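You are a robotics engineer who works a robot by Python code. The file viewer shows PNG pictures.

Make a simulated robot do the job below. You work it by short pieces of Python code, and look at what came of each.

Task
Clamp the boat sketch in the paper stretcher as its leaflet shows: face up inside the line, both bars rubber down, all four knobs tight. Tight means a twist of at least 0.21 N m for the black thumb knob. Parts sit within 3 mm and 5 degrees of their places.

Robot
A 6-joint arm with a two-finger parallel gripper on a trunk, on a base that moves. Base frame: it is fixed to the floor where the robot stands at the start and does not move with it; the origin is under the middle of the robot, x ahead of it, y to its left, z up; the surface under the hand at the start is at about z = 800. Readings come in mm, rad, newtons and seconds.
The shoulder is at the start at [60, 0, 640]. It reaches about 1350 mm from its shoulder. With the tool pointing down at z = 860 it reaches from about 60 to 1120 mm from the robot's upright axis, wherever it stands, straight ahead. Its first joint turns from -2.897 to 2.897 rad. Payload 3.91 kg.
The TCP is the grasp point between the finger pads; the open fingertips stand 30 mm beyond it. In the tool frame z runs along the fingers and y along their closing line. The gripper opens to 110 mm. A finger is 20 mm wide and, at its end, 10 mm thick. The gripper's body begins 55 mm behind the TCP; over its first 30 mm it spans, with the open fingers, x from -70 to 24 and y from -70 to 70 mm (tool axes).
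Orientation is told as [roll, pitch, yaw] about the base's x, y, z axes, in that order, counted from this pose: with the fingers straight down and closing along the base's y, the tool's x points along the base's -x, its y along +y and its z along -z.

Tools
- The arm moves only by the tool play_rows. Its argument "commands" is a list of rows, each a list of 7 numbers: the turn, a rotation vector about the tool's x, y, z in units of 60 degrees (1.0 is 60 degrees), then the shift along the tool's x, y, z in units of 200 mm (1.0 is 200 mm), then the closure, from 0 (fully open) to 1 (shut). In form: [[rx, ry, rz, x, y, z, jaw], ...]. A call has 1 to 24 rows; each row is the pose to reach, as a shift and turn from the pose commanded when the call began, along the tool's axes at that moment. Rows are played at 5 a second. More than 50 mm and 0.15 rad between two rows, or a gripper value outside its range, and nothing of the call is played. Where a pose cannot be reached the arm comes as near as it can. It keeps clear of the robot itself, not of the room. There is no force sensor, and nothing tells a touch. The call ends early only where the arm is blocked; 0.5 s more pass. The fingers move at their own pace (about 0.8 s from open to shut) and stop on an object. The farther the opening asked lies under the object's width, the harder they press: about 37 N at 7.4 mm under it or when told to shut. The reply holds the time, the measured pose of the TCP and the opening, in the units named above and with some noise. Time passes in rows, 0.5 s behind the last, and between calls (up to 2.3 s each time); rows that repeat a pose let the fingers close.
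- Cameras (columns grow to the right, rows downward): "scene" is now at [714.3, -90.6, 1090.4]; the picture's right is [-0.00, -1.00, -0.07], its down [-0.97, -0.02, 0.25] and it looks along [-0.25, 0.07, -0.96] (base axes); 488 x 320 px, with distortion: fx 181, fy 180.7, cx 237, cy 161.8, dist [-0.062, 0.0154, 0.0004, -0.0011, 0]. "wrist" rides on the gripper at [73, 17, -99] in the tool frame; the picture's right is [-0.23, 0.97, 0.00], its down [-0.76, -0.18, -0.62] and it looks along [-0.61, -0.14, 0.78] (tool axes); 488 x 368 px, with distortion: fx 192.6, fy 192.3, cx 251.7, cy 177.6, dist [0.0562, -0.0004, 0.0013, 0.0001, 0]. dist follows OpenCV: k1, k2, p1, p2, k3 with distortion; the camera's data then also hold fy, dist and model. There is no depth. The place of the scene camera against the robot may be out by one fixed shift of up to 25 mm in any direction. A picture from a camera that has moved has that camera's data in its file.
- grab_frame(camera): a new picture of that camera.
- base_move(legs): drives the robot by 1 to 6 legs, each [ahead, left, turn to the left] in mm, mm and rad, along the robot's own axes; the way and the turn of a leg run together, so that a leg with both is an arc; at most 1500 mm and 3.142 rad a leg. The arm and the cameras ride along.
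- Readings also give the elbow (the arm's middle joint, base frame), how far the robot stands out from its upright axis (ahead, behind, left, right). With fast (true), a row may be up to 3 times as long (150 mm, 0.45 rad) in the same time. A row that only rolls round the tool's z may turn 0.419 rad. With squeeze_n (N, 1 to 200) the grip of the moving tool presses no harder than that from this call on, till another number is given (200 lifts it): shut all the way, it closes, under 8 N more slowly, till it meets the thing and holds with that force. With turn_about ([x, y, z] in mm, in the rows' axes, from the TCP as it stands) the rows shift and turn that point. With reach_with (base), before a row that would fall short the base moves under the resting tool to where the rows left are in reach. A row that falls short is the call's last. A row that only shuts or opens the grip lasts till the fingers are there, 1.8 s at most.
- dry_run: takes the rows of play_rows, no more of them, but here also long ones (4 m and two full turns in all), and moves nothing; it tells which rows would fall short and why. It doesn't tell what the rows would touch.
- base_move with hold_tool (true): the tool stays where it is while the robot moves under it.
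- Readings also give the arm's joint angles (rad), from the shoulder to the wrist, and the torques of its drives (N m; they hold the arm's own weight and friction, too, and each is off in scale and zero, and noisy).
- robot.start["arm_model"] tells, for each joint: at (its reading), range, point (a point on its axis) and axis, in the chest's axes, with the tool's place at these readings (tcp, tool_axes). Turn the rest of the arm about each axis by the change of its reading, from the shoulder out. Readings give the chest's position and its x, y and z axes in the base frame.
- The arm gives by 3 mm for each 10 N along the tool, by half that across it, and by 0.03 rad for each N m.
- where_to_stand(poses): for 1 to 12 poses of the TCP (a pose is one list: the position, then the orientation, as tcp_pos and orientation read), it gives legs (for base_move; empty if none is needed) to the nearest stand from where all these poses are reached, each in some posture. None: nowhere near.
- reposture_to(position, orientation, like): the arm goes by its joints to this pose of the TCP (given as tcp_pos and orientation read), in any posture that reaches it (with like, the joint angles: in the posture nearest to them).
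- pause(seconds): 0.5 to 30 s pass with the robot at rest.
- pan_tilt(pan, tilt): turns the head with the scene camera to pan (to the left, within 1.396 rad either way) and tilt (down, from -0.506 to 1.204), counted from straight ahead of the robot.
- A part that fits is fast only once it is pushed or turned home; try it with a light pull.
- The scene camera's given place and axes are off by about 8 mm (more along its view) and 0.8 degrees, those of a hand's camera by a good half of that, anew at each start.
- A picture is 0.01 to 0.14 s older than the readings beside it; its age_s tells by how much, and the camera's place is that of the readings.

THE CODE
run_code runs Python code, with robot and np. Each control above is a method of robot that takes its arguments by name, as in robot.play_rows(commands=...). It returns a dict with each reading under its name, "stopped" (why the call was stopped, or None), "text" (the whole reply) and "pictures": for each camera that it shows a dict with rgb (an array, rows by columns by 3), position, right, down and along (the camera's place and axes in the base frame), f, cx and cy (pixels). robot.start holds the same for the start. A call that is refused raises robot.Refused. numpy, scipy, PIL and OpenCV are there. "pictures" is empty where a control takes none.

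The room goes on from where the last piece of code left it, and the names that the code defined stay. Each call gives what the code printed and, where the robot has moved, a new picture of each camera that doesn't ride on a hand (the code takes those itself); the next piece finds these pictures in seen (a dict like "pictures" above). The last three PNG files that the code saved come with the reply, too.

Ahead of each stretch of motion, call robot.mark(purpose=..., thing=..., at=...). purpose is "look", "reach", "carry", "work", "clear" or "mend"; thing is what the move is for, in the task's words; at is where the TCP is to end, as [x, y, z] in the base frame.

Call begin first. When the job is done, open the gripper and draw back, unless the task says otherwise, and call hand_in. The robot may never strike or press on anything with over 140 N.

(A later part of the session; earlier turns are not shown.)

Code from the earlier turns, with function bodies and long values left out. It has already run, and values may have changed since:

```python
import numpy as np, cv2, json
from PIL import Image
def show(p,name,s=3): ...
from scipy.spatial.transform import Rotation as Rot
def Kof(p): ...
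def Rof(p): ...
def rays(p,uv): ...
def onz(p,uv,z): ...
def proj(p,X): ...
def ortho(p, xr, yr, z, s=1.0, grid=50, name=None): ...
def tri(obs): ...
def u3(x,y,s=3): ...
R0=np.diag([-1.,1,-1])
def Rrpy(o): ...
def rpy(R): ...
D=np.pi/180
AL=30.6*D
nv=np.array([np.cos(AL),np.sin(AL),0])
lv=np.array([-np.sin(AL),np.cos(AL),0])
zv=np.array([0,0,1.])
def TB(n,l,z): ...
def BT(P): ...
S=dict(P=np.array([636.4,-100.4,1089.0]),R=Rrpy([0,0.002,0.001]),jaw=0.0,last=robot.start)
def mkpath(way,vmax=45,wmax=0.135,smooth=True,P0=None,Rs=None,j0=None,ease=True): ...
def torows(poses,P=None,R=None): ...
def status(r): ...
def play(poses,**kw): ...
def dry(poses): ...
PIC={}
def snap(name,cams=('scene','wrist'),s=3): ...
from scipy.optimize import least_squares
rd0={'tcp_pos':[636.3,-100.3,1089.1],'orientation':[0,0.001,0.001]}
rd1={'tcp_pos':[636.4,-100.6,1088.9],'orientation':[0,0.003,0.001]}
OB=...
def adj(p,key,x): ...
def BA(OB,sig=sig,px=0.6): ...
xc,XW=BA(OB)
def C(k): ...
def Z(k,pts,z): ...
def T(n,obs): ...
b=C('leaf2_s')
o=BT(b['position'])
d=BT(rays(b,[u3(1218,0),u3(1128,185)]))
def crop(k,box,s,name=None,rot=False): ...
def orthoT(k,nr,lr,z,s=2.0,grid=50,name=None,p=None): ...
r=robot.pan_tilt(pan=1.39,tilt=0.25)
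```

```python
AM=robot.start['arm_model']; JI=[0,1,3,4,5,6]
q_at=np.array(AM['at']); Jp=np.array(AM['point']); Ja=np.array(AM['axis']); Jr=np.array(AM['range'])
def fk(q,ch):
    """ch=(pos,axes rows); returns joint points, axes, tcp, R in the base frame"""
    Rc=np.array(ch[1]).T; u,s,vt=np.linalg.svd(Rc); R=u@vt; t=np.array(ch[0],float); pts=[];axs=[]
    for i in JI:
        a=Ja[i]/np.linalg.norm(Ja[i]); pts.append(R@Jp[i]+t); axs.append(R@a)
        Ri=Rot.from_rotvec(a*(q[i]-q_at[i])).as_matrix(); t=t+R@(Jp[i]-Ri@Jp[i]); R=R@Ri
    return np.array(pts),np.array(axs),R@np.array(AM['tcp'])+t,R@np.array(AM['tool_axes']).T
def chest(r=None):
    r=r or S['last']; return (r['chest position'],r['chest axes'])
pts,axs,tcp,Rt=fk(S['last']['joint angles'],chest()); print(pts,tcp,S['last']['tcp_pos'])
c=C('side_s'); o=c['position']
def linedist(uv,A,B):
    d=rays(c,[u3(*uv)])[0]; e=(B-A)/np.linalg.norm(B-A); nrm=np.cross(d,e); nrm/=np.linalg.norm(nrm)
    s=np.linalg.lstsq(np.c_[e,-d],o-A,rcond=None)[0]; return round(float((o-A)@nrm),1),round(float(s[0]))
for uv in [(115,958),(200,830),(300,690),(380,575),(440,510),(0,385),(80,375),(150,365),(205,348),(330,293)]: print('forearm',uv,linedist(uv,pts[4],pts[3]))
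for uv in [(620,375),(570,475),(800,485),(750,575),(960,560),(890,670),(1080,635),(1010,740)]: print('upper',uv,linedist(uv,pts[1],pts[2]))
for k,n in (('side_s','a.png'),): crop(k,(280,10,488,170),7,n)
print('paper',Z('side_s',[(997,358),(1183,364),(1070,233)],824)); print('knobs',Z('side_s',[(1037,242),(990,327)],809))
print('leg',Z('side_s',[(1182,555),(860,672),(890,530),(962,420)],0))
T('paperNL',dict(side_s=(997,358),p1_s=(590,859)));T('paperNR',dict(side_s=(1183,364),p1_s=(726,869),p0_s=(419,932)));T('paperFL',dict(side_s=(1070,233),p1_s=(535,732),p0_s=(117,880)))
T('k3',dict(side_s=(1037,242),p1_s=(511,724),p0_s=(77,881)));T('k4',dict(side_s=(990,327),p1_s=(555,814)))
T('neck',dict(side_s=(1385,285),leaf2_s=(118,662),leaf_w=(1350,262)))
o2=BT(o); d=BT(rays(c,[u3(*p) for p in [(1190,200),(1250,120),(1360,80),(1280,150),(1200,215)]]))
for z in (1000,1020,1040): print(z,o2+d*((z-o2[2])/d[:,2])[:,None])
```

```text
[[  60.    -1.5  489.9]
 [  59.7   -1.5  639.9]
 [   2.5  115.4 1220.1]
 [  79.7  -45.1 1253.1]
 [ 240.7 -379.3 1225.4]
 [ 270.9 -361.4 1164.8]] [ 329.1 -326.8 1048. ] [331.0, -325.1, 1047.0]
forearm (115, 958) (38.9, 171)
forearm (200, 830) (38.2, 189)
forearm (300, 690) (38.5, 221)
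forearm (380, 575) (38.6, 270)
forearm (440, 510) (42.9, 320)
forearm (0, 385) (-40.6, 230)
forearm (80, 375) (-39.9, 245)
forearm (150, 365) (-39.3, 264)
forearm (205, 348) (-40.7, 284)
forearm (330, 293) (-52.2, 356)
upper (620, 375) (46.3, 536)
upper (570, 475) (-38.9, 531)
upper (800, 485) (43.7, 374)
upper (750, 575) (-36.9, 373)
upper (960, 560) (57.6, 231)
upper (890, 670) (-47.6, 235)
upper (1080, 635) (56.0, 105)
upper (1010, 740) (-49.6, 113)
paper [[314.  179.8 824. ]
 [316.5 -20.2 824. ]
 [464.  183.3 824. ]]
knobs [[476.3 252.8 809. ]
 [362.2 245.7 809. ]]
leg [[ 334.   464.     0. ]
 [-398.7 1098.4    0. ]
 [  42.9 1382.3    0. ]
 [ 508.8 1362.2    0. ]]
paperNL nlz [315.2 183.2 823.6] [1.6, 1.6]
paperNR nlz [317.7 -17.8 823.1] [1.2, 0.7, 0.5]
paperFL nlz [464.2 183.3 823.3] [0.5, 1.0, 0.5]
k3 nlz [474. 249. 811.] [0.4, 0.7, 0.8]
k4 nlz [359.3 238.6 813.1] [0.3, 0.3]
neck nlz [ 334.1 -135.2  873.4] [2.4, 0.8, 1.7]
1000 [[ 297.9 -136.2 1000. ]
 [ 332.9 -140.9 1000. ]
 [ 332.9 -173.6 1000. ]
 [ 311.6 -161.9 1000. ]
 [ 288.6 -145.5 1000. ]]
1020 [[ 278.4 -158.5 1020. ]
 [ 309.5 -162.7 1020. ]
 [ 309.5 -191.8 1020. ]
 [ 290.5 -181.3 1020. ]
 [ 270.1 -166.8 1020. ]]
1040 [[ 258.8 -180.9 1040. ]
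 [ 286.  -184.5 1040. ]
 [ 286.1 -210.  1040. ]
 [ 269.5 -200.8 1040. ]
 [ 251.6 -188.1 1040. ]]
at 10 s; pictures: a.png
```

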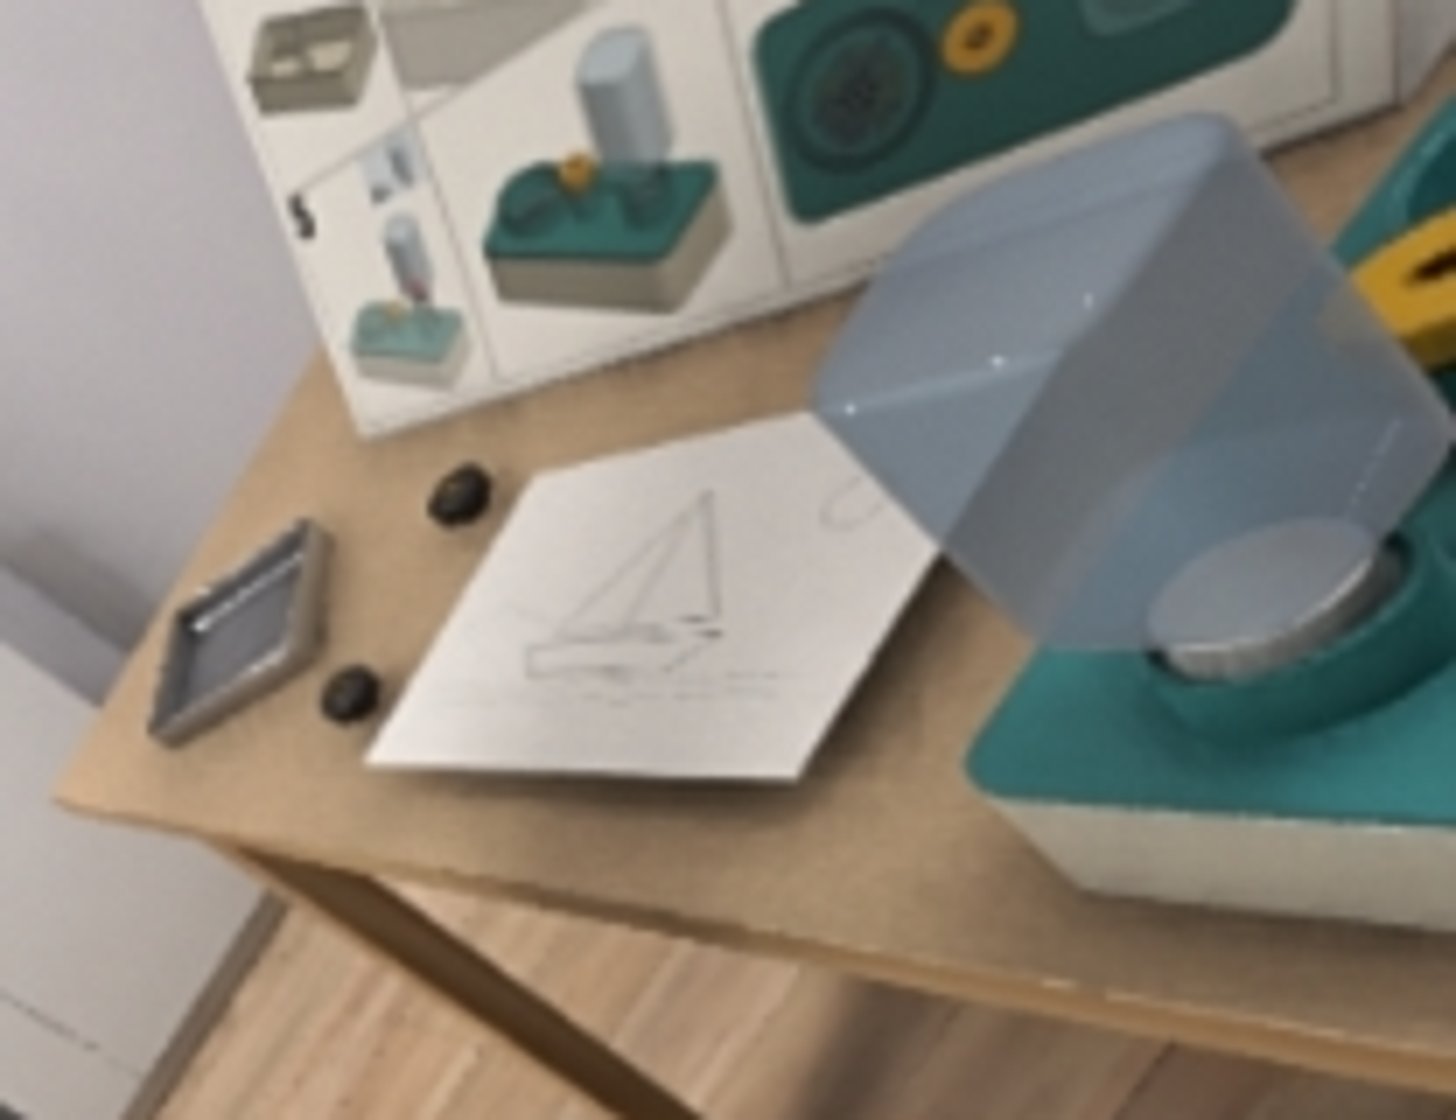

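```python
# rail size from the wrist picture (side face at tool x=+24 or less)
w=C('p0_w'); Rt=Rrpy(rd0['orientation']); o=Rt.T@(w['position']-np.array(rd0['tcp_pos']))
def toolpt(uv,ax,val):
    d=Rt.T@rays(w,[u3(*uv)])[0]; return o+d*(val-o[ax])/d[ax]
print('cam',o)
for n,uv in [('rail L',(255,735)),('rail R',(1300,580)),('rail L2',(98,935)),('rail R2',(1462,738)),('carr L',(215,780)),('carr R',(1436,630)),('carr R0',(1345,557))]: print(n,toolpt(uv,0,22),toolpt(uv,2,-55))
for n,uv in [('tipL in',(527,455)),('tipL out',(500,460)),('tipR in',(997,350)),('tipR out',(1045,345)),('stepR',(1140,398)),('stepL',(428,537)),('baseR',(1280,560))]: print(n,toolpt(uv,0,10),toolpt(uv,2,30))
Jn=Ja/np.maximum(np.linalg.norm(Ja,axis=1),1e-9)[:,None]
def rodr(a,t):
    K=np.array([[0,-a[2],a[1]],[a[2],0,-a[0]],[-a[1],a[0],0]]); return np.eye(3)+np.sin(t)*K+(1-np.cos(t))*K@K
TA=np.array(AM['tool_axes']).T; u_,s_,v_=np.linalg.svd(TA); TA=u_@v_; TP=np.array(AM['tcp'])
def fk(q,ch):
    R=np.array(ch[1],float).T; t=np.array(ch[0],float); pts=[];axs=[]
    for i in JI:
        pts.append(R@Jp[i]+t); axs.append(R@Jn[i]); Ri=rodr(Jn[i],q[i]-q_at[i]); t=t+R@(Jp[i]-Ri@Jp[i]); R=R@Ri
    return np.array(pts),np.array(axs),R@TP+t,R@TA
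def ik(P,R,q0,ch,it=60):
    q=np.array(q0,float)
    for _ in range(it):
        pts,axs,t,Rr=fk(q,ch); e=np.r_[(P-t)/300,Rot.from_matrix(R@Rr.T).as_rotvec()]
        if np.linalg.norm(e)<1e-4: break
        J=np.r_[np.cross(axs,t-pts).T/300,axs.T]; dq=J.T@np.linalg.solve(J@J.T+1e-4*np.eye(6),e)
        q[JI]+=dq*min(1,0.4/np.abs(dq).max())
    return q,np.linalg.norm(e)<1e-3
def chest_at(n,l,h):
    c=np.array([np.cos(h),np.sin(h),0]); return (TB(n,l,639.5)+62*c,[c,[-c[1],c[0],0],[0,0,1]])
def boxpts(lo,hi,st=9):
    g=[np.linspace(a,b,max(2,int(np.ceil((b-a)/st))+1)) for a,b in zip(lo,hi)]
    G=np.stack(np.meshgrid(*g,indexing='ij'),-1).reshape(-1,3)
    return G[(np.isclose(G,lo)|np.isclose(G,hi)).any(1)]
RAIL=boxpts([-24,-64,-90],[24,64,-55]); BODY=boxpts([-42,-50,-135],[42,50,-88]); WCAM=boxpts([45,-8,-128],[95,42,-90]); HEAD=boxpts([-10,-40,-33],[105,40,36])
def headR(pan,tilt):
    return np.array([[np.sin(tilt),np.sin(pan)*np.cos(tilt),np.cos(pan)*np.cos(tilt)],[0,np.cos(pan),-np.sin(pan)],[-np.cos(tilt),np.sin(pan)*np.sin(tilt),np.cos(pan)*np.sin(tilt)]])
def handparts(P,R,op,head):
    f=np.r_[boxpts([-10,op/2,5],[10,op/2+10,30]),boxpts([-10,op/2,-55],[10,op/2+17,5])]; f=np.r_[f,f*[1,-1,1]]
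    return {k:(v@R.T+P,0) for k,v in dict(finger=f,rail=RAIL,body=BODY,wcam=WCAM,head=HEAD@headR(*head)+[-89,0,-128]).items()}
def seg(a,b,st=10): return np.linspace(a,b,int(np.linalg.norm(b-a)/st)+2)
def armparts(q,ch):
    pts,axs,t,R=fk(q,ch); e=(pts[3]-pts[4])/np.linalg.norm(pts[3]-pts[4])
    return dict(upper=(seg(pts[1],pts[2]),55),fore=(seg(pts[4],pts[4]+e*300),41),fore2=(seg(pts[4]+e*300,pts[4]+e*545),58),wrist=(seg(pts[4]-axs[4]*15,pts[4]+axs[4]*15),46),flange=(seg(pts[4],pts[5]),42))
def mkbox(lo,hi,Rm=np.eye(3),org=np.zeros(3)): return (np.array(org,float)+Rm@((np.array(lo)+hi)/2),Rm,(np.array(hi,float)-lo)/2)
def plate(n0,z0,n1,z1,l0,l1,th=5):
    u=np.array([n1-n0,0,z1-z0],float); L=np.linalg.norm(u); u/=L; w=np.array([u[2],0,-u[0]])
    return mkbox([0,l0,0],[th,l1,L],np.c_[w,[0,1,0],u],[n0,0,z0])
Rz=lambda a: Rot.from_euler('z',a).as_matrix()
RW=Rz(-1.6*D)
OBS=dict(leaf1=plate(284,803,438,1068,-677,-248),leaf2=plate(540,803,693,1067,-42,385),
 ribR=plate(470,802,375,955,-592,-582,3),ribL=plate(470,802,375,955,-345,-335,3),rib2=plate(725,802,630,955,40,50,3),
 table=mkbox([-235,-665,735],[228,650,800],RW,[503,-130,0]),wall=mkbox([0,-900,0],[100,1500,2500],RW,[745,-300,0]),wallR=mkbox([-2000,-100,0],[500,0,2500],RW,[500,-815,0]),
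 fount=mkbox([295,-203,800],[497,-78,862]),cup=mkbox([385,-185,860],[485,-90,898]),bottle=mkbox([298,-172,860],[372,-98,1012]),
 board=mkbox([-91,-130,800],[91,130,823],Rz(-1.8*D),[605,-354,0]),tray=mkbox([330,300,800],[480,470,828]))
for nme,(a,b) in dict(k1=(650,-148),k2=(568,-166),k3=(474,249),k4=(359,239)).items(): OBS[nme]=mkbox([a-15,b-15,800],[a+15,b+15,819])
def sdf(X,bx):
    d=np.abs((X-bx[0])@bx[1])-bx[2]; return np.linalg.norm(np.maximum(d,0),axis=1)+np.minimum(d.max(1),0)
def clear(P,R,q,ch,op=30,head=(0,.25),extra=None,skip=(),top=4):
    parts={**handparts(P,R,op,head),**armparts(q,ch),**(extra or {})}; out=[]
    for k,(X,rad) in parts.items():
        Xt=BT(X)
        for o,bx in OBS.items():
            if (k,o) in skip or o in skip: continue
            out.append((round(float(sdf(Xt,bx).min()-rad)),k,o))
    return sorted(out)[:top]
def RT(psi,lean=0,side=0):
    """psi: azimuth of the head side from +n (deg); lean: hand leans toward the head side; side: hand leans toward tool +y"""
    return Rz(AL+psi*D)@Rot.from_euler('y',lean*D).as_matrix()@Rot.from_euler('x',-side*D).as_matrix()@R0
def Rsheet(th):
    z=-lv*np.cos(th*D)-zv*np.sin(th*D); return np.c_[nv,np.cross(z,nv),z]
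SK=[('finger','table'),('finger','board')]
for st in [(0,0),(60,0),(60,100),(100,0),(100,100),(100,200)]:
    ch=chest_at(*st,AL); print('stand',st)
    for nme,P,R in [('nearbar',TB(547,-601,833),RT(-90)),('nearbar lean',TB(552,-601,833),RT(-90,0,10)),('place near',TB(538,-311,856),RT(-90)),('knobNR',TB(534,-465,868),RT(0))]:
        q,ok=ik(P,R,q_at,ch); print('  ',nme,ok,clear(P,R,q,ch,skip=SK,top=3))
```

```text
cam [ 68.6  18.6 -97.6]
rail L [ 22.  -51.2 -58. ] [ 18.4 -56.6 -55. ]
rail R [ 22.   57.2 -58.4] [ 18.   60.5 -55. ]
rail L2 [ 22.  -50.9 -76.9] [ -27.4 -124.6  -55. ]
rail R2 [ 22.   56.4 -73.5] [-13.8  85.4 -55. ]
carr L [ 22.  -51.8 -63.2] [ 10.9 -68.5 -55. ]
carr R [ 22.   61.6 -64.9] [  7.8  74.8 -55. ]
carr R0 [ 22.   61.8 -56.4] [ 20.4  63.2 -55. ]
tipL in [ 10.  -51.8  23.9] [  7.1 -55.3  30. ]
tipL out [ 10.  -58.9  24.2] [  7.2 -62.6  30. ]
tipR in [10.  58.2 25.8] [ 8.  59.6 30. ]
tipR out [10.  66.9 23.1] [ 6.7 69.6 30. ]
stepR [10.  71.9 -4.5] [-11.7  91.6  30. ]
stepL [ 10.  -64.1  -4. ] [-11.3 -94.2  30. ]
baseR [ 10.   67.3 -45. ] [-73.5 136.6  30. ]
stand (0, 0)
   nearbar True [(-12, 'fore', 'leaf1'), (42, 'fore2', 'leaf1'), (49, 'finger', 'ribR')]
   nearbar lean True [(-1, 'fore', 'leaf1'), (18, 'fore2', 'leaf1'), (43, 'head', 'table')]
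   place near True [(-2, 'fore', 'leaf1'), (42, 'wrist', 'leaf1'), (48, 'finger', 'ribL')]
   knobNR True [(8, 'fore', 'leaf1'), (32, 'wcam', 'leaf1'), (36, 'wrist', 'leaf1')]
stand (60, 0)
   nearbar True [(-5, 'fore', 'leaf1'), (38, 'fore2', 'leaf1'), (39, 'upper', 'bottle')]
   nearbar lean True [(10, 'fore', 'leaf1'), (19, 'fore2', 'leaf1'), (23, 'upper', 'bottle')]
   place near True [(0, 'fore', 'leaf1'), (41, 'wrist', 'leaf1'), (48, 'finger', 'ribL')]
   knobNR True [(11, 'fore', 'leaf1'), (32, 'wcam', 'leaf1'), (35, 'wrist', 'leaf1')]
stand (60, 100)
   nearbar True [(-9, 'fore', 'leaf1'), (16, 'fore2', 'leaf1'), (16, 'upper', 'bottle')]
   nearbar lean True [(-3, 'fore2', 'leaf1'), (-3, 'upper', 'bottle'), (2, 'fore', 'leaf1')]
   place near True [(4, 'fore', 'leaf1'), (39, 'wrist', 'leaf1'), (48, 'finger', 'ribL')]
   knobNR True [(12, 'fore', 'leaf1'), (32, 'wcam', 'leaf1'), (34, 'wrist', 'leaf1')]
stand (100, 0)
   nearbar True [(0, 'fore', 'leaf1'), (14, 'upper', 'bottle'), (25, 'upper', 'table')]
   nearbar lean True [(0, 'upper', 'bottle'), (16, 'fore', 'leaf1'), (18, 'upper', 'table')]
   place near True [(1, 'fore', 'leaf1'), (40, 'wrist', 'leaf1'), (48, 'finger', 'ribL')]
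   knobNR True [(14, 'fore', 'leaf1'), (32, 'wcam', 'leaf1'), (34, 'wrist', 'leaf1')]
stand (100, 100)
   nearbar True [(-3, 'fore', 'leaf1'), (-1, 'upper', 'bottle'), (15, 'fore2', 'leaf1')]
   nearbar lean True [(-19, 'upper', 'bottle'), (2, 'fore2', 'leaf1'), (9, 'upper', 'table')]
   place near True [(7, 'fore', 'leaf1'), (39, 'wrist', 'leaf1'), (48, 'finger', 'ribL')]
   knobNR True [(16, 'fore', 'leaf1'), (32, 'wcam', 'leaf1'), (34, 'wrist', 'leaf1')]
stand (100, 200)
   nearbar True [(-14, 'fore', 'leaf1'), (-13, 'fore2', 'leaf1'), (-5, 'upper', 'bottle')]
   nearbar lean True [(-23, 'fore2', 'leaf1'), (-19, 'upper', 'bottle'), (-6, 'fore', 'leaf1')]
   place near True [(13, 'fore', 'leaf1'), (38, 'wrist', 'leaf1'), (43, 'upper', 'table')]
   knobNR True [(14, 'fore', 'leaf1'), (27, 'upper', 'table'), (32, 'wcam', 'leaf1')]
at 10 s; pictures: none, as the robot has not moved
```

```python
RAIL=boxpts([-24,-55,-90],[24,55,-55])
def armparts(q,ch):
    pts,axs,t,R=fk(q,ch); e=(pts[3]-pts[4])/np.linalg.norm(pts[3]-pts[4]); u=(pts[2]-pts[1])/np.linalg.norm(pts[2]-pts[1])
    return dict(upper=(seg(pts[1],pts[1]+u*260),56),upper2=(seg(pts[1]+u*260,pts[2]),47),fore=(seg(pts[4],pts[4]+e*300),41),fore2=(seg(pts[4]+e*330,pts[4]+e*545),54),wrist=(seg(pts[4]-axs[4]*12,pts[4]+axs[4]*12),56),flange=(seg(pts[4],pts[5]),42))
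HD=29.0*D
def tip(n,l,z,R): return TB(n,l,z)-30*R[:,2]
KEY=[('sheet pick',(416,166,813),Rsheet(30),(0.6,.25)),('sheet put',(632,-266,832),Rsheet(40),(0.6,.25)),
 ('nearbar',(547,-601,804),RT(-90,0,15),(0,.25)),('farbar',(617,-610,802),RT(-86),(0,.25)),('put near',(538,-311,826),RT(-92),(0,.25)),('put near lean',(538,-311,828),RT(-92,0,15),(0,.25)),('put far',(674,-314,826),RT(-92),(0,.25)),
 ('knobNR',(534,-465,840),RT(0),(0,.25)),('knobNL',(541,-236,840),RT(0),(0,.25)),('k4',(359,239,805),RT(0),(0,.25)),('k3',(474,249,805),RT(-180,15),(0,.25))]
def seed(P,R,ch):
    best=None
    for j4 in (0,1.2,-1.2):
        for j6 in (0,2,-2):
            q0=q_at.copy(); v=np.array(ch[1])@(P-ch[0]); q0[0]=-np.arctan2(v[1],v[0]); q0[4]=j4; q0[6]=j6
            q,ok=ik(P,R,q0,ch); q[6]=(q[6]+np.pi)%(2*np.pi)-np.pi; q[4]=(q[4]+np.pi)%(2*np.pi)-np.pi
            if ok and q[5]>0 and q[3]>0 and np.all((q>=Jr[:,0]-1e-6)&(q<=Jr[:,1]+1e-6)): return q,True
    return q,False
np.set_printoptions(precision=2,suppress=True,linewidth=200)
for st in [(60,40),(60,120),(30,200),(60,300)]:
    ch=chest_at(*st,HD); print('stand',st)
    for nme,p,R,hd in KEY:
        P=tip(*p,R); q,ok=seed(P,R,ch); print('  ',nme,ok,q[JI],clear(P,R,q,ch,head=hd,skip=SK+[('finger','k4'),('finger','k3')],top=3))
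```

```text
stand (60, 40)
   sheet pick True [-0.87 -0.1   2.34 -0.63  1.77 -2.13] [(3, 'rail', 'tray'), (5, 'body', 'tray'), (8, 'rail', 'table')]
   sheet put True [ 0.21 -0.01  2.14 -1.03  1.05 -2.82] [(-18, 'wrist', 'leaf2'), (3, 'flange', 'leaf2'), (4, 'fore', 'leaf2')]
   nearbar True [ 0.89  0.4   1.51 -0.21  1.4   0.71] [(12, 'fore', 'leaf1'), (12, 'upper2', 'bottle'), (21, 'fore2', 'leaf1')]
   farbar True [ 0.89  0.42  1.47 -0.    1.25  0.59] [(7, 'upper2', 'bottle'), (16, 'fore', 'leaf1'), (19, 'fore2', 'leaf1')]
   put near True [ 0.67 -0.04  2.01 -0.    1.17  0.91] [(2, 'fore', 'leaf1'), (32, 'wrist', 'leaf1'), (48, 'finger', 'ribL')]
   put near lean True [ 0.6   0.05  1.93 -0.15  1.38  1.02] [(28, 'fore', 'leaf1'), (40, 'head', 'board'), (53, 'finger', 'ribL')]
   put far True [ 0.54  0.15  1.8  -0.    1.19  1.04] [(8, 'wrist', 'wall'), (15, 'rail', 'wall'), (20, 'body', 'wall')]
   knobNR True [ 0.85  0.13  1.8  -0.    1.22 -0.88] [(13, 'fore', 'leaf1'), (27, 'wrist', 'leaf1'), (31, 'wcam', 'leaf1')]
   knobNL True [ 0.55 -0.11  2.07 -0.    1.19 -0.58] [(33, 'fore', 'leaf1'), (34, 'finger', 'fount'), (37, 'finger', 'k2')]
   k4 True [-0.72 -0.45  2.39  0.    1.2   0.69] [(29, 'finger', 'tray'), (32, 'head', 'tray'), (33, 'head', 'k3')]
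   k3 True [-0.65 -0.34  2.34 -0.18  0.94 -2.43] [(6, 'head', 'k4'), (11, 'head', 'tray'), (19, 'finger', 'tray')]
stand (60, 120)
   sheet pick True [-0.73 -0.2   2.43 -0.73  1.7  -2.22] [(3, 'rail', 'tray'), (5, 'body', 'tray'), (8, 'rail', 'table')]
   sheet put True [ 0.35  0.03  2.1  -1.06  0.95 -2.89] [(-19, 'wrist', 'leaf2'), (3, 'flange', 'leaf2'), (4, 'fore', 'leaf2')]
   nearbar True [ 0.95  0.51  1.33 -0.22  1.45  0.64] [(-10, 'upper2', 'bottle'), (-1, 'fore2', 'leaf1'), (2, 'fore', 'leaf1')]
   farbar True [ 0.94  0.53  1.29 -0.    1.32  0.53] [(-17, 'upper2', 'bottle'), (-3, 'fore2', 'leaf1'), (5, 'fore', 'leaf1')]
   put near True [ 0.77  0.05  1.92 -0.    1.17  0.81] [(5, 'fore', 'leaf1'), (31, 'wrist', 'leaf1'), (48, 'finger', 'ribL')]
   put near lean True [ 0.7   0.13  1.84 -0.17  1.38  0.92] [(35, 'fore', 'leaf1'), (40, 'head', 'board'), (53, 'finger', 'ribL')]
   put far True [ 0.63  0.22  1.71 -0.    1.21  0.94] [(8, 'wrist', 'wall'), (15, 'rail', 'wall'), (20, 'body', 'wall')]
   knobNR True [ 0.92  0.24  1.66 -0.    1.25 -0.95] [(13, 'fore', 'leaf1'), (26, 'wrist', 'leaf1'), (31, 'wcam', 'leaf1')]
   knobNL True [ 0.67 -0.03  1.99 -0.    1.19 -0.7 ] [(34, 'finger', 'fount'), (35, 'wrist', 'leaf1'), (37, 'finger', 'k2')]
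   k4 True [-0.49 -0.54  2.44  0.    1.24  0.46] [(29, 'finger', 'tray'), (32, 'head', 'tray'), (33, 'head', 'k3')]
   k3 True [-0.45 -0.42  2.39 -0.13  0.94 -2.66] [(6, 'head', 'k4'), (11, 'head', 'tray'), (19, 'finger', 'tray')]
stand (30, 200)
   sheet pick True [-0.51 -0.23  2.46 -0.87  1.58 -2.35] [(3, 'rail', 'tray'), (5, 'body', 'tray'), (8, 'rail', 'table')]
   sheet put True [ 0.46  0.12  1.99 -1.07  0.88 -2.97] [(-19, 'wrist', 'leaf2'), (3, 'flange', 'leaf2'), (4, 'fore', 'leaf2')]
   nearbar True [ 0.97  0.67  1.06 -0.22  1.55  0.6 ] [(-35, 'fore2', 'leaf1'), (-29, 'upper2', 'bottle'), (-26, 'fore', 'leaf1')]
   farbar True [ 0.96  0.7   1.01 -0.    1.44  0.51] [(-41, 'fore2', 'leaf1'), (-39, 'upper2', 'bottle'), (-24, 'fore', 'leaf1')]
   put near True [ 0.82  0.18  1.76 -0.    1.2   0.76] [(6, 'fore', 'leaf1'), (31, 'wrist', 'leaf1'), (48, 'finger', 'ribL')]
   put near lean True [ 0.76  0.25  1.68 -0.18  1.41  0.87] [(38, 'fore', 'leaf1'), (40, 'head', 'board'), (53, 'finger', 'ribL')]
   put far True [ 0.69  0.34  1.54 -0.    1.26  0.89] [(7, 'wrist', 'wall'), (15, 'rail', 'wall'), (20, 'body', 'wall')]
   knobNR True [ 0.95  0.37  1.47 -0.    1.3  -0.98] [(8, 'fore', 'leaf1'), (26, 'wrist', 'leaf1'), (31, 'wcam', 'leaf1')]
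   knobNL True [ 0.74  0.09  1.85 -0.    1.21 -0.77] [(34, 'finger', 'fount'), (35, 'wrist', 'leaf1'), (37, 'finger', 'k2')]
   k4 True [-0.18 -0.53  2.43  0.    1.24  0.15] [(29, 'finger', 'tray'), (32, 'head', 'tray'), (33, 'head', 'k3')]
   k3 True [-0.18 -0.41  2.38 -0.05  0.91 -2.96] [(6, 'head', 'k4'), (11, 'head', 'tray'), (19, 'finger', 'tray')]
stand (60, 300)
   sheet pick True [-0.26 -0.36  2.55 -1.01  1.44 -2.5 ] [(3, 'rail', 'tray'), (5, 'body', 'tray'), (8, 'rail', 'table')]
   sheet put False [ 0.62  0.17  1.93 -1.08  0.77 -3.07] [(-19, 'wrist', 'leaf2'), (2, 'fore', 'leaf2'), (3, 'flange', 'leaf2')]
   nearbar True [ 1.05  0.85  0.75 -0.23  1.67  0.49] [(-61, 'upper2', 'bottle'), (-54, 'fore2', 'leaf1'), (-23, 'fore2', 'bottle')]
   farbar True [ 1.04  0.89  0.66 -0.    1.59  0.43] [(-68, 'upper2', 'bottle'), (-53, 'fore2', 'leaf1'), (-42, 'fore2', 'bottle')]
   put near True [ 0.94  0.28  1.63 -0.    1.24  0.64] [(12, 'fore', 'leaf1'), (30, 'wrist', 'leaf1'), (48, 'finger', 'ribL')]
   put near lean True [ 0.88  0.34  1.55 -0.2   1.43  0.75] [(40, 'head', 'board'), (50, 'fore', 'leaf1'), (53, 'finger', 'ribL')]
   put far True [ 0.81  0.43  1.42 -0.    1.3   0.77] [(6, 'wrist', 'wall'), (15, 'rail', 'wall'), (20, 'body', 'wall')]
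   knobNR True [ 1.05  0.5   1.28 -0.    1.37 -1.07] [(3, 'fore', 'leaf1'), (26, 'wrist', 'leaf1'), (31, 'wcam', 'leaf1')]
   knobNL True [ 0.87  0.18  1.74 -0.    1.23 -0.9 ] [(34, 'finger', 'fount'), (34, 'wrist', 'leaf1'), (37, 'finger', 'k2')]
   k4 True [ 0.22 -0.58  2.46 -0.    1.27 -0.24] [(29, 'finger', 'tray'), (32, 'head', 'tray'), (33, 'head', 'k3')]
   k3 True [ 0.14 -0.47  2.42  0.05  0.94  2.95] [(6, 'head', 'k4'), (11, 'head', 'tray'), (19, 'finger', 'tray')]
at 10 s; pictures: none, as the robot has not moved
```

```python
for nme,uv in dict(a=((474,729),(978,256)),).items(): pass
print('tray rim',Z('side_s',[(905,345),(915,290),(975,252),(965,312)],825),Z('p1_s',[(453,768),(468,733),(515,797),(497,836)],825))
OBS['tray']=mkbox([-45,-58,800],[45,58,828],Rz(-30*D),[405,372,0])
KEY=[('sheet pick',(405,166,813),Rsheet(35),(0.45,.25)),('sheet put',(621,-272,841),Rsheet(50),(0.45,.25)),
 ('nearbar',(547,-601,804),RT(-90,0,15),(0,.25)),('farbar',(617,-610,802),RT(-86),(0,.25)),('put near',(538,-311,826),RT(-92),(0,.25)),('put far',(674,-314,826),RT(-92),(0,.25)),
 ('knobNR',(534,-465,840),RT(0),(0,.25)),('FL-110',(678,-238,840),RT(-110,15),(0,.25)),('FL-200',(678,-238,840),RT(-195,15),(0,.25)),('FR-110',(672,-470,840),RT(-110,15),(0,.25)),('FR-200',(672,-470,840),RT(-205,15),(0,.25))]
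for st in [(60,0),(85,-30),(85,10),(110,-40)]:
    ch=chest_at(*st,HD); print('stand',st)
    for nme,p,R,hd in KEY:
        P=tip(*p,R); q,ok=seed(P,R,ch); print('  ',nme,ok,q[JI],clear(P,R,q,ch,head=hd,skip=SK+[('finger','k4'),('finger','k3')],top=3))
```

```text
tray rim [[327.47 382.36 825.  ]
 [421.5  447.73 825.  ]
 [468.1  343.56 825.  ]
 [374.64 285.77 825.  ]] [[433.18 424.67 825.  ]
 [477.44 334.4  825.  ]
 [389.69 286.9  825.  ]
 [334.34 383.26 825.  ]]
stand (60, 0)
   sheet pick True [-0.93 -0.09  2.3  -0.54  1.75 -2.11] [(10, 'rail', 'tray'), (12, 'rail', 'k4'), (14, 'body', 'tray')]
   sheet put True [ 0.21 -0.06  2.12 -0.8   1.06 -2.98] [(23, 'head', 'cup'), (23, 'wrist', 'leaf2'), (31, 'wcam', 'wall')]
   nearbar True [ 0.86  0.35  1.59 -0.21  1.38  0.74] [(15, 'fore', 'leaf1'), (23, 'upper2', 'bottle'), (30, 'fore2', 'leaf1')]
   farbar True [ 0.86  0.37  1.55 -0.    1.23  0.62] [(17, 'upper2', 'bottle'), (20, 'fore', 'leaf1'), (28, 'fore2', 'leaf1')]
   put near True [ 0.61 -0.08  2.06 -0.    1.16  0.97] [(0, 'fore', 'leaf1'), (33, 'wrist', 'leaf1'), (48, 'finger', 'ribL')]
   put far True [ 0.49  0.11  1.85 -0.    1.18  1.09] [(9, 'wrist', 'wall'), (15, 'rail', 'wall'), (20, 'body', 'wall')]
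   knobNR True [ 0.81  0.08  1.86 -0.    1.21 -0.84] [(13, 'fore', 'leaf1'), (27, 'wrist', 'leaf1'), (31, 'wcam', 'leaf1')]
   FL-110 True [0.47 0.07 1.88 0.27 1.24 1.32] [(10, 'wcam', 'wall'), (16, 'rail', 'wall'), (18, 'body', 'wall')]
   FL-200 True [ 0.39 -0.04  2.    0.05  0.92  2.96] [(8, 'wcam', 'wall'), (37, 'head', 'board'), (41, 'head', 'k2')]
   FR-110 True [0.75 0.29 1.6  0.24 1.37 1.08] [(9, 'wcam', 'wall'), (16, 'rail', 'wall'), (18, 'body', 'wall')]
   FR-200 True [0.7  0.16 1.78 0.09 0.96 2.81] [(9, 'wcam', 'wall'), (37, 'head', 'board'), (39, 'body', 'wall')]
stand (85, -30)
   sheet pick True [-1.01 -0.08  2.28 -0.48  1.78 -2.05] [(10, 'rail', 'tray'), (12, 'rail', 'k4'), (14, 'body', 'tray')]
   sheet put True [ 0.16 -0.11  2.17 -0.79  1.09 -2.94] [(23, 'head', 'cup'), (23, 'wrist', 'leaf2'), (31, 'wcam', 'wall')]
   nearbar True [ 0.86  0.29  1.68 -0.21  1.35  0.75] [(16, 'upper2', 'bottle'), (20, 'fore', 'leaf1'), (28, 'upper', 'table')]
   farbar True [ 0.86  0.3   1.64 -0.    1.2   0.62] [(11, 'upper2', 'bottle'), (25, 'upper', 'table'), (26, 'fore', 'leaf1')]
   put near True [ 0.59 -0.14  2.12 -0.    1.17  0.99] [(-1, 'fore', 'leaf1'), (33, 'wrist', 'leaf1'), (48, 'finger', 'ribL')]
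   put far True [ 0.46  0.05  1.92 -0.    1.17  1.12] [(9, 'wrist', 'wall'), (15, 'rail', 'wall'), (20, 'body', 'wall')]
   knobNR True [ 0.81  0.02  1.93 -0.    1.2  -0.84] [(14, 'fore', 'leaf1'), (27, 'wrist', 'leaf1'), (31, 'wcam', 'leaf1')]
   FL-110 True [0.45 0.01 1.95 0.28 1.23 1.35] [(10, 'wcam', 'wall'), (16, 'rail', 'wall'), (18, 'body', 'wall')]
   FL-200 False [ 0.35 -0.09  2.06  0.04  0.92  3.  ] [(8, 'wcam', 'wall'), (37, 'head', 'board'), (41, 'head', 'k2')]
   FR-110 True [0.75 0.23 1.69 0.24 1.34 1.08] [(9, 'wcam', 'wall'), (16, 'rail', 'wall'), (18, 'body', 'wall')]
   FR-200 True [0.69 0.1  1.86 0.09 0.94 2.82] [(9, 'wcam', 'wall'), (37, 'head', 'board'), (39, 'body', 'wall')]
stand (85, 10)
   sheet pick True [-0.96 -0.13  2.34 -0.52  1.76 -2.09] [(10, 'rail', 'tray'), (12, 'rail', 'k4'), (14, 'body', 'tray')]
   sheet put True [ 0.24 -0.1   2.15 -0.8   1.04 -3.  ] [(23, 'head', 'cup'), (23, 'wrist', 'leaf2'), (31, 'wcam', 'wall')]
   nearbar True [ 0.89  0.34  1.61 -0.21  1.37  0.71] [(6, 'upper2', 'bottle'), (19, 'fore', 'leaf1'), (24, 'upper', 'table')]
   farbar True [ 0.89  0.35  1.57 -0.    1.22  0.58] [(1, 'upper2', 'bottle'), (22, 'upper', 'table'), (24, 'fore', 'leaf1')]
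   put near True [ 0.65 -0.1   2.08 -0.    1.16  0.92] [(1, 'fore', 'leaf1'), (32, 'wrist', 'leaf1'), (48, 'finger', 'ribL')]
   put far True [ 0.52  0.09  1.88 -0.    1.18  1.06] [(9, 'wrist', 'wall'), (15, 'rail', 'wall'), (20, 'body', 'wall')]
   knobNR True [ 0.85  0.07  1.87 -0.    1.2  -0.88] [(15, 'fore', 'leaf1'), (27, 'wrist', 'leaf1'), (31, 'wcam', 'leaf1')]
   FL-110 True [0.51 0.04 1.92 0.27 1.24 1.29] [(10, 'wcam', 'wall'), (16, 'rail', 'wall'), (18, 'body', 'wall')]
   FL-200 True [ 0.42 -0.07  2.04  0.06  0.92  2.92] [(8, 'wcam', 'wall'), (37, 'head', 'board'), (41, 'head', 'k2')]
   FR-110 True [0.78 0.27 1.63 0.24 1.37 1.05] [(9, 'wcam', 'wall'), (12, 'upper2', 'bottle'), (16, 'rail', 'wall')]
   FR-200 True [0.74 0.14 1.8  0.1  0.96 2.77] [(9, 'wcam', 'wall'), (37, 'head', 'board'), (39, 'body', 'wall')]
stand (110, -40)
   sheet pick True [-1.07 -0.08  2.29 -0.44  1.8  -2.01] [(10, 'rail', 'tray'), (12, 'rail', 'k4'), (14, 'body', 'tray')]
   sheet put True [ 0.15 -0.16  2.21 -0.79  1.1  -2.94] [(23, 'head', 'cup'), (23, 'wrist', 'leaf2'), (31, 'wcam', 'wall')]
   nearbar True [ 0.88  0.25  1.73 -0.21  1.34  0.73] [(4, 'upper2', 'bottle'), (9, 'upper', 'table'), (21, 'upper', 'bottle')]
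   farbar True [ 0.88  0.27  1.69 -0.    1.18  0.6 ] [(-1, 'upper2', 'bottle'), (7, 'upper', 'table'), (18, 'upper', 'bottle')]
   put near True [ 0.6  -0.19  2.16 -0.    1.17  0.98] [(-1, 'fore', 'leaf1'), (33, 'wrist', 'leaf1'), (48, 'finger', 'ribL')]
   put far True [ 0.47  0.01  1.96 -0.    1.17  1.11] [(9, 'wrist', 'wall'), (15, 'rail', 'wall'), (20, 'body', 'wall')]
   knobNR True [ 0.83 -0.02  1.97 -0.    1.19 -0.86] [(15, 'fore', 'leaf1'), (27, 'wrist', 'leaf1'), (31, 'wcam', 'leaf1')]
   FL-110 True [ 0.45 -0.03  2.    0.28  1.22  1.34] [(10, 'wcam', 'wall'), (16, 'rail', 'wall'), (18, 'body', 'wall')]
   FL-200 False [ 0.35 -0.14  2.11  0.04  0.92  3.  ] [(8, 'wcam', 'wall'), (37, 'head', 'board'), (41, 'head', 'k2')]
   FR-110 True [0.76 0.19 1.74 0.24 1.34 1.06] [(9, 'wcam', 'wall'), (10, 'upper2', 'bottle'), (12, 'upper', 'table')]
   FR-200 True [0.7  0.05 1.9  0.09 0.94 2.8 ] [(9, 'wcam', 'wall'), (28, 'upper', 'table'), (37, 'head', 'board')]
at 10 s; pictures: none, as the robot has not moved
```

```python
def leg_to(n,l,h):
    x,y,h0=S['last']['robot x, y, heading']; d=Rz(-h0)[:2,:2]@(TB(n,l,0)[:2]-[x,y]); t=h-h0
    V=np.array([[np.sin(t),-(1-np.cos(t))],[1-np.cos(t),np.sin(t)]])/t if abs(t)>1e-4 else np.eye(2)
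    return [float(v) for v in np.r_[np.linalg.solve(V,d),t]]
lg=leg_to(62,-8,HD); print(lg)
robot.mark(purpose="reach",thing="boat sketch",at=list(map(float,S['P'])))
r=robot.base_move(legs=[lg],hold_tool=True); status(r); print(r['text'])
r=robot.pan_tilt(pan=0.45,tilt=0.25); S['last']=r; print(r['text'])
```

```text
[63.75949855225301, 11.619069785574286, 0.5011454830783556]
t 14.7 tcp [332.7, -324.3, 1049.3] ori [0.004, -0.524, 0.534] open 109.8 | meas-cmd [ 0.3  1.9 -0.7] [3. 1. 2.] mrad | stopped None
   q [1.778, -0.241, 0.0, 1.897, 0.51, 1.62, -1.822] tau [1.36, -11.71, 0.22, -18.89, 0.68, 0.71, -0.09]
t: 14.7
tcp_pos: [332.7, -324.3, 1049.3]
orientation: [0.004, -0.524, 0.534]
opening: 109.8
joint angles: [1.778, -0.241, 0.0, 1.897, 0.51, 1.62, -1.822]
joint torques: [1.36, -11.71, 0.22, -18.89, 0.68, 0.71, -0.09]
elbow: [84.2, 150.4, 1227.5]
robot x, y, heading: [58.4, 23.6, 0.504]
stands out: [305.0, 305.0, 305.0, 512.0]
chest position: [112.1, 55.2, 639.4]
chest axes: [[0.8771, 0.4803, -0.0009], [-0.4803, 0.8771, 0.0009], [0.0012, -0.0004, 1.0]]
head pan, tilt: [1.391, 0.25]
t: 16.4
tcp_pos: [332.4, -324.4, 1049.3]
orientation: [0.004, -0.524, 0.534]
opening: 109.8
joint angles: [1.778, -0.241, 0.0, 1.897, 0.51, 1.618, -1.822]
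joint torques: [1.41, -11.61, 0.23, -19.41, 0.78, 0.6, -0.09]
elbow: [84.2, 150.4, 1227.5]
robot x, y, heading: [58.3, 23.6, 0.504]
stands out: [305.0, 305.0, 305.0, 512.0]
chest position: [112.0, 55.2, 639.4]
chest axes: [[0.8773, 0.48, -0.0008], [-0.48, 0.8773, 0.0009], [0.0011, -0.0004, 1.0]]
head pan, tilt: [0.452, 0.25]
at 16 s; pictures: scene
```

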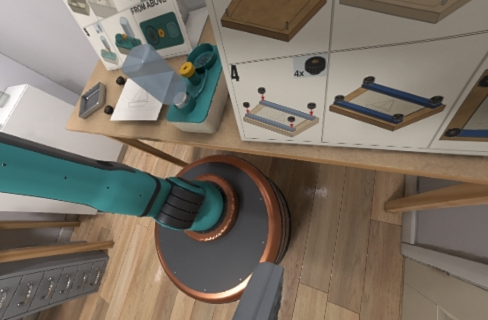

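```python
snap('st',('scene','wrist'),0)
S['P']=np.array(S['last']['tcp_pos'])*0+S['P']
def check(path,head=None,skip=SK,extra=None,verbose=False,q0=None,ch=None):
    ch=ch or chest(); q=np.array(S['last']['joint angles'] if q0 is None else q0); head=head or S['last']['head pan, tilt']; worst={}; Q=[]
    for i,(P,R,j) in enumerate(path):
        q,ok=ik(P,R,q,ch); Q.append(q.copy())
        if not ok or np.any(q[JI]<Jr[JI,0]) or np.any(q[JI]>Jr[JI,1]): print('  row',i,'IK/limit',ok,q[JI])
        cl=clear(P,R,q,ch,op=110*(1-j),head=head,skip=skip,extra=extra(P,R) if extra else None,top=6)
        if verbose: print(i,BT(P),q[JI],cl[:2])
        for d,a,b in cl:
            if d<worst.get((a,b),(1e9,))[0]: worst[(a,b)]=(d,i)
    print('rows',len(path),'worst',sorted([(v,k) for k,v in worst.items()])[:7],'q end',q[JI]); return np.array(Q)
def jaw(op): return float(np.clip(1-op/110,0,1))
Rs=Rz(0*D)@Rsheet(35)
Ppre=TB(400,235,925)
qa=np.array(S['last']['joint angles']); qb,ok=seed(Ppre,Rs,chest())
way=[]
for s in (0.2,0.4,0.6,0.8):
    _,_,P,R=fk(qa+(qb-qa)*s,chest()); print(s,BT(P),rpy(R)/D)
    way.append([P,R,0])
for w,(n,l,z) in zip(way,[(215,-350,1100),(330,-190,1130),(395,0,1115),(405,150,1040)]): w[0]=TB(n,l,z)
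for w,j in zip(way,(0.15,0.3,0.45,0.6)): w[2]=j
path=mkpath(way+[(Ppre,Rs,jaw(32))])
Q=check(path,verbose=True); dry(path);
```

```text
0.2 [ 309.03 -383.35 1001.37] [  9.62 -21.43  64.7 ]
0.4 [ 440.02 -248.74  965.71] [ 19.81 -13.82 100.02]
0.6 [497.08 -82.48 941.8 ] [ 30.83  -7.65 136.3 ]
0.8 [482.17  86.2  928.78] [ 42.62  -3.04 173.27]
0 [ 136.87 -435.26 1061.24] [ 1.72 -0.25  1.87  0.46  1.68 -1.86] [(89, 'upper', 'table'), (125, 'upper2', 'table')]
1 [ 154.61 -418.22 1071.82] [ 1.65 -0.26  1.85  0.41  1.75 -1.9 ] [(90, 'upper', 'table'), (127, 'upper2', 'table')]
2 [ 173.01 -399.04 1081.63] [ 1.59 -0.27  1.84  0.36  1.81 -1.94] [(92, 'upper', 'table'), (129, 'upper2', 'table')]
3 [ 191.89 -377.89 1090.56] [ 1.51 -0.28  1.83  0.32  1.86 -1.98] [(94, 'upper', 'table'), (132, 'upper2', 'table')]
4 [ 211.05 -354.92 1098.5 ] [ 1.43 -0.3   1.83  0.27  1.92 -2.01] [(96, 'upper', 'table'), (136, 'upper2', 'table')]
5 [ 231.22 -329.53 1105.98] [ 1.33 -0.32  1.83  0.22  1.96 -2.04] [(98, 'upper', 'table'), (139, 'finger', 'leaf1')]
6 [ 253.53 -300.76 1113.74] [ 1.22 -0.34  1.83  0.18  1.99 -2.05] [(101, 'upper', 'table'), (122, 'finger', 'leaf1')]
  row 7 IK/limit True [ 1.09 -0.36  1.83  0.14  2.03 -2.04]
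7 [ 276.82 -269.58 1120.91] [ 1.09 -0.36  1.83  0.14  2.03 -2.04] [(104, 'upper', 'table'), (106, 'finger', 'leaf1')]
  row 8 IK/limit True [ 0.94 -0.38  1.83  0.11  2.06 -2.02]
8 [ 299.86 -237.02 1126.52] [ 0.94 -0.38  1.83  0.11  2.06 -2.02] [(91, 'finger', 'leaf1'), (100, 'finger', 'bottle')]
  row 9 IK/limit True [ 0.8  -0.38  1.84  0.09  2.09 -2.  ]
9 [ 321.43 -204.1  1129.65] [ 0.8  -0.38  1.84  0.09  2.09 -2.  ] [(82, 'finger', 'bottle'), (82, 'finger', 'leaf1')]
  row 10 IK/limit True [ 0.64 -0.39  1.84  0.07  2.11 -1.98]
10 [ 340.36 -170.9  1129.77] [ 0.64 -0.39  1.84  0.07  2.11 -1.98] [(72, 'finger', 'bottle'), (86, 'finger', 'leaf1')]
  row 11 IK/limit True [ 0.48 -0.39  1.85  0.04  2.12 -1.94]
11 [ 356.37 -134.41 1128.34] [ 0.48 -0.39  1.85  0.04  2.12 -1.94] [(71, 'finger', 'bottle'), (112, 'finger', 'leaf1')]
  row 12 IK/limit True [ 0.32 -0.39  1.86  0.03  2.14 -1.9 ]
12 [ 369.77  -96.04 1125.77] [ 0.32 -0.39  1.86  0.03  2.14 -1.9 ] [(72, 'finger', 'bottle'), (114, 'upper', 'table')]
  row 13 IK/limit True [ 0.16 -0.38  1.87  0.01  2.16 -1.87]
13 [ 380.86  -57.77 1122.27] [ 0.16 -0.38  1.87  0.01  2.16 -1.87] [(81, 'finger', 'bottle'), (114, 'upper', 'table')]
  row 14 IK/limit True [ 0.01 -0.37  1.87  0.    2.17 -1.85]
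14 [ 389.96  -21.61 1118.05] [ 0.01 -0.37  1.87  0.    2.17 -1.85] [(103, 'finger', 'bottle'), (114, 'upper', 'table')]
  row 15 IK/limit True [-0.12 -0.35  1.87 -0.02  2.18 -1.84]
15 [ 397.29   10.87 1112.99] [-0.12 -0.35  1.87 -0.02  2.18 -1.84] [(113, 'upper', 'table'), (126, 'finger', 'bottle')]
  row 16 IK/limit True [-0.25 -0.33  1.88 -0.05  2.18 -1.84]
16 [ 402.02   42.71 1103.51] [-0.25 -0.33  1.88 -0.05  2.18 -1.84] [(111, 'upper', 'table'), (141, 'finger', 'bottle')]
  row 17 IK/limit True [-0.37 -0.3   1.9  -0.08  2.18 -1.85]
17 [ 404.46   74.07 1089.75] [-0.37 -0.3   1.9  -0.08  2.18 -1.85] [(109, 'upper', 'table'), (155, 'upper', 'fount')]
  row 18 IK/limit True [-0.48 -0.28  1.91 -0.12  2.17 -1.87]
18 [ 405.29  103.73 1073.18] [-0.48 -0.28  1.91 -0.12  2.17 -1.87] [(107, 'upper', 'table'), (151, 'upper', 'fount')]
  row 19 IK/limit True [-0.58 -0.25  1.94 -0.16  2.15 -1.9 ]
19 [ 405.23  130.48 1055.24] [-0.58 -0.25  1.94 -0.16  2.15 -1.9 ] [(105, 'upper', 'table'), (147, 'upper', 'fount')]
  row 20 IK/limit True [-0.66 -0.23  1.96 -0.2   2.14 -1.94]
20 [ 404.97  153.13 1037.34] [-0.66 -0.23  1.96 -0.2   2.14 -1.94] [(103, 'upper', 'table'), (143, 'upper', 'fount')]
  row 21 IK/limit True [-0.74 -0.2   1.98 -0.27  2.11 -1.98]
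21 [ 404.71  173.27 1018.42] [-0.74 -0.2   1.98 -0.27  2.11 -1.98] [(101, 'upper', 'table'), (139, 'upper', 'fount')]
  row 22 IK/limit True [-0.82 -0.18  2.01 -0.33  2.08 -2.02]
22 [404.24 191.93 997.53] [-0.82 -0.18  2.01 -0.33  2.08 -2.02] [(99, 'upper', 'table'), (136, 'upper', 'fount')]
  row 23 IK/limit True [-0.89 -0.15  2.04 -0.39  2.04 -2.07]
23 [403.39 208.7  974.87] [-0.89 -0.15  2.04 -0.39  2.04 -2.07] [(97, 'upper', 'table'), (118, 'finger', 'k4')]
24 [402.03 223.19 950.63] [-0.95 -0.13  2.08 -0.45  2.   -2.11] [(94, 'finger', 'k4'), (96, 'upper', 'table')]
25 [400. 235. 925.] [-1.01 -0.11  2.12 -0.51  1.95 -2.15] [(69, 'finger', 'k4'), (83, 'finger', 'tray')]
rows 26 worst [((69, 25), ('finger', 'k4')), ((71, 11), ('finger', 'bottle')), ((82, 9), ('finger', 'leaf1')), ((83, 25), ('finger', 'tray')), ((83, 25), ('rail', 'tray')), ((84, 25), ('finger', 'k3')), ((89, 0), ('upper', 'table'))] q end [-1.01 -0.11  2.12 -0.51  1.95 -2.15]
would fall short: row 4, 5, 6, 7, 8, 9, 10, 11, 12, 13 (row 4: joint 5 at its end (1 is at the shoulder); short by 10.0 mm and 0.035 rad; another posture of the arm reaches the last pose; with reach_with the robot looks for a place from which the rows are in reach)
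at 16 s; pictures: scene
```

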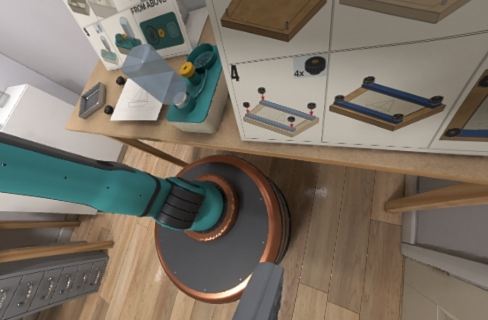

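```python
print(np.abs(RT(180,0,-55)-Rsheet(35)).max())
pathA=mkpath([(TB(215,-350,1095),RT(35,-17,0),0.15),(TB(325,-190,1110),RT(75,-3,0),0.3),(TB(390,-20,1090),RT(120,3,-5),0.45),(TB(405,130,1010),RT(160,3,-25),0.6)])
pathB=mkpath([(TB(403,205,945),RT(175,0,-45),jaw(36)),(TB(403,232,892),Rsheet(35),jaw(32))],P0=pathA[-1][0],Rs=pathA[-1][1],j0=0.6)
Q=check(pathA+pathB); print(Q[:,5].max()); dry(pathA+pathB);
```

```text
1.1102230246251565e-16
rows 27 worst [((39, 26), ('finger', 'k4')), ((50, 26), ('rail', 'tray')), ((58, 26), ('finger', 'tray')), ((59, 26), ('finger', 'k3')), ((60, 14), ('finger', 'bottle')), ((74, 26), ('body', 'tray')), ((75, 9), ('finger', 'leaf1'))] q end [-1.   -0.08  2.16 -0.51  1.89 -2.12]
1.8920563872677598
would fall short: row 13, 14 (row 13: joint 6 at its end (1 is at the shoulder); short by 13.0 mm and 1.292 rad; another posture of the arm reaches the last pose; with reach_with the robot looks for a place from which the rows are in reach)
at 16 s; pictures: scene
```

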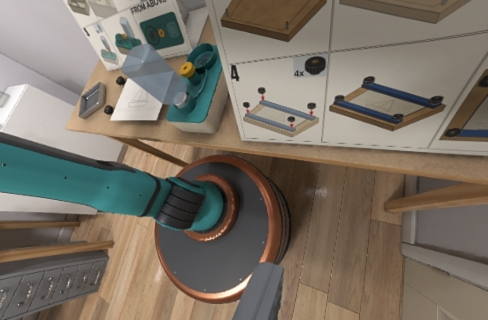

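```python
def torows(poses,P=None,R=None):
    P=S['P'] if P is None else P; R=S['R'] if R is None else R; rows=[]; prev=np.zeros(3)
    for p,r,j in poses:
        v=Rot.from_matrix(R.T@r).as_rotvec(); a=np.linalg.norm(v)
        if a>1e-6: v=min([v+k*2*np.pi*v/a for k in (-1,0,1)],key=lambda u:np.linalg.norm(u-prev))
        prev=v; rows.append(list(map(float,np.r_[v/(np.pi/3),R.T@(p-P)/200,np.clip(j,0,1)])))
    return rows
r=dry(pathA+pathB)
if 'every row is in reach' in r['text']:
    robot.mark(purpose="reach",thing="boat sketch",at=list(map(float,pathB[-1][0])))
    r=play(pathA); snap('sA'); print(r['stands out'])
```

```text
every row is in reach
t 21.5 tcp [282.1, 321.0, 1007.5] ori [0.441, 0.056, -2.956] open 44.3 | meas-cmd [-0.3  2.9 -2.5] [-4. -4.  0.] mrad | stopped None
   q [-0.681, -0.374, 0.0, 2.054, -0.286, 1.799, -2.15] tau [0.7, -3.75, 0.37, -19.02, -0.3, 0.85, -0.05]
[437.0, 305.0, 306.0, 305.0]
at 22 s; pictures: scene, scene.png, wrist.png
```

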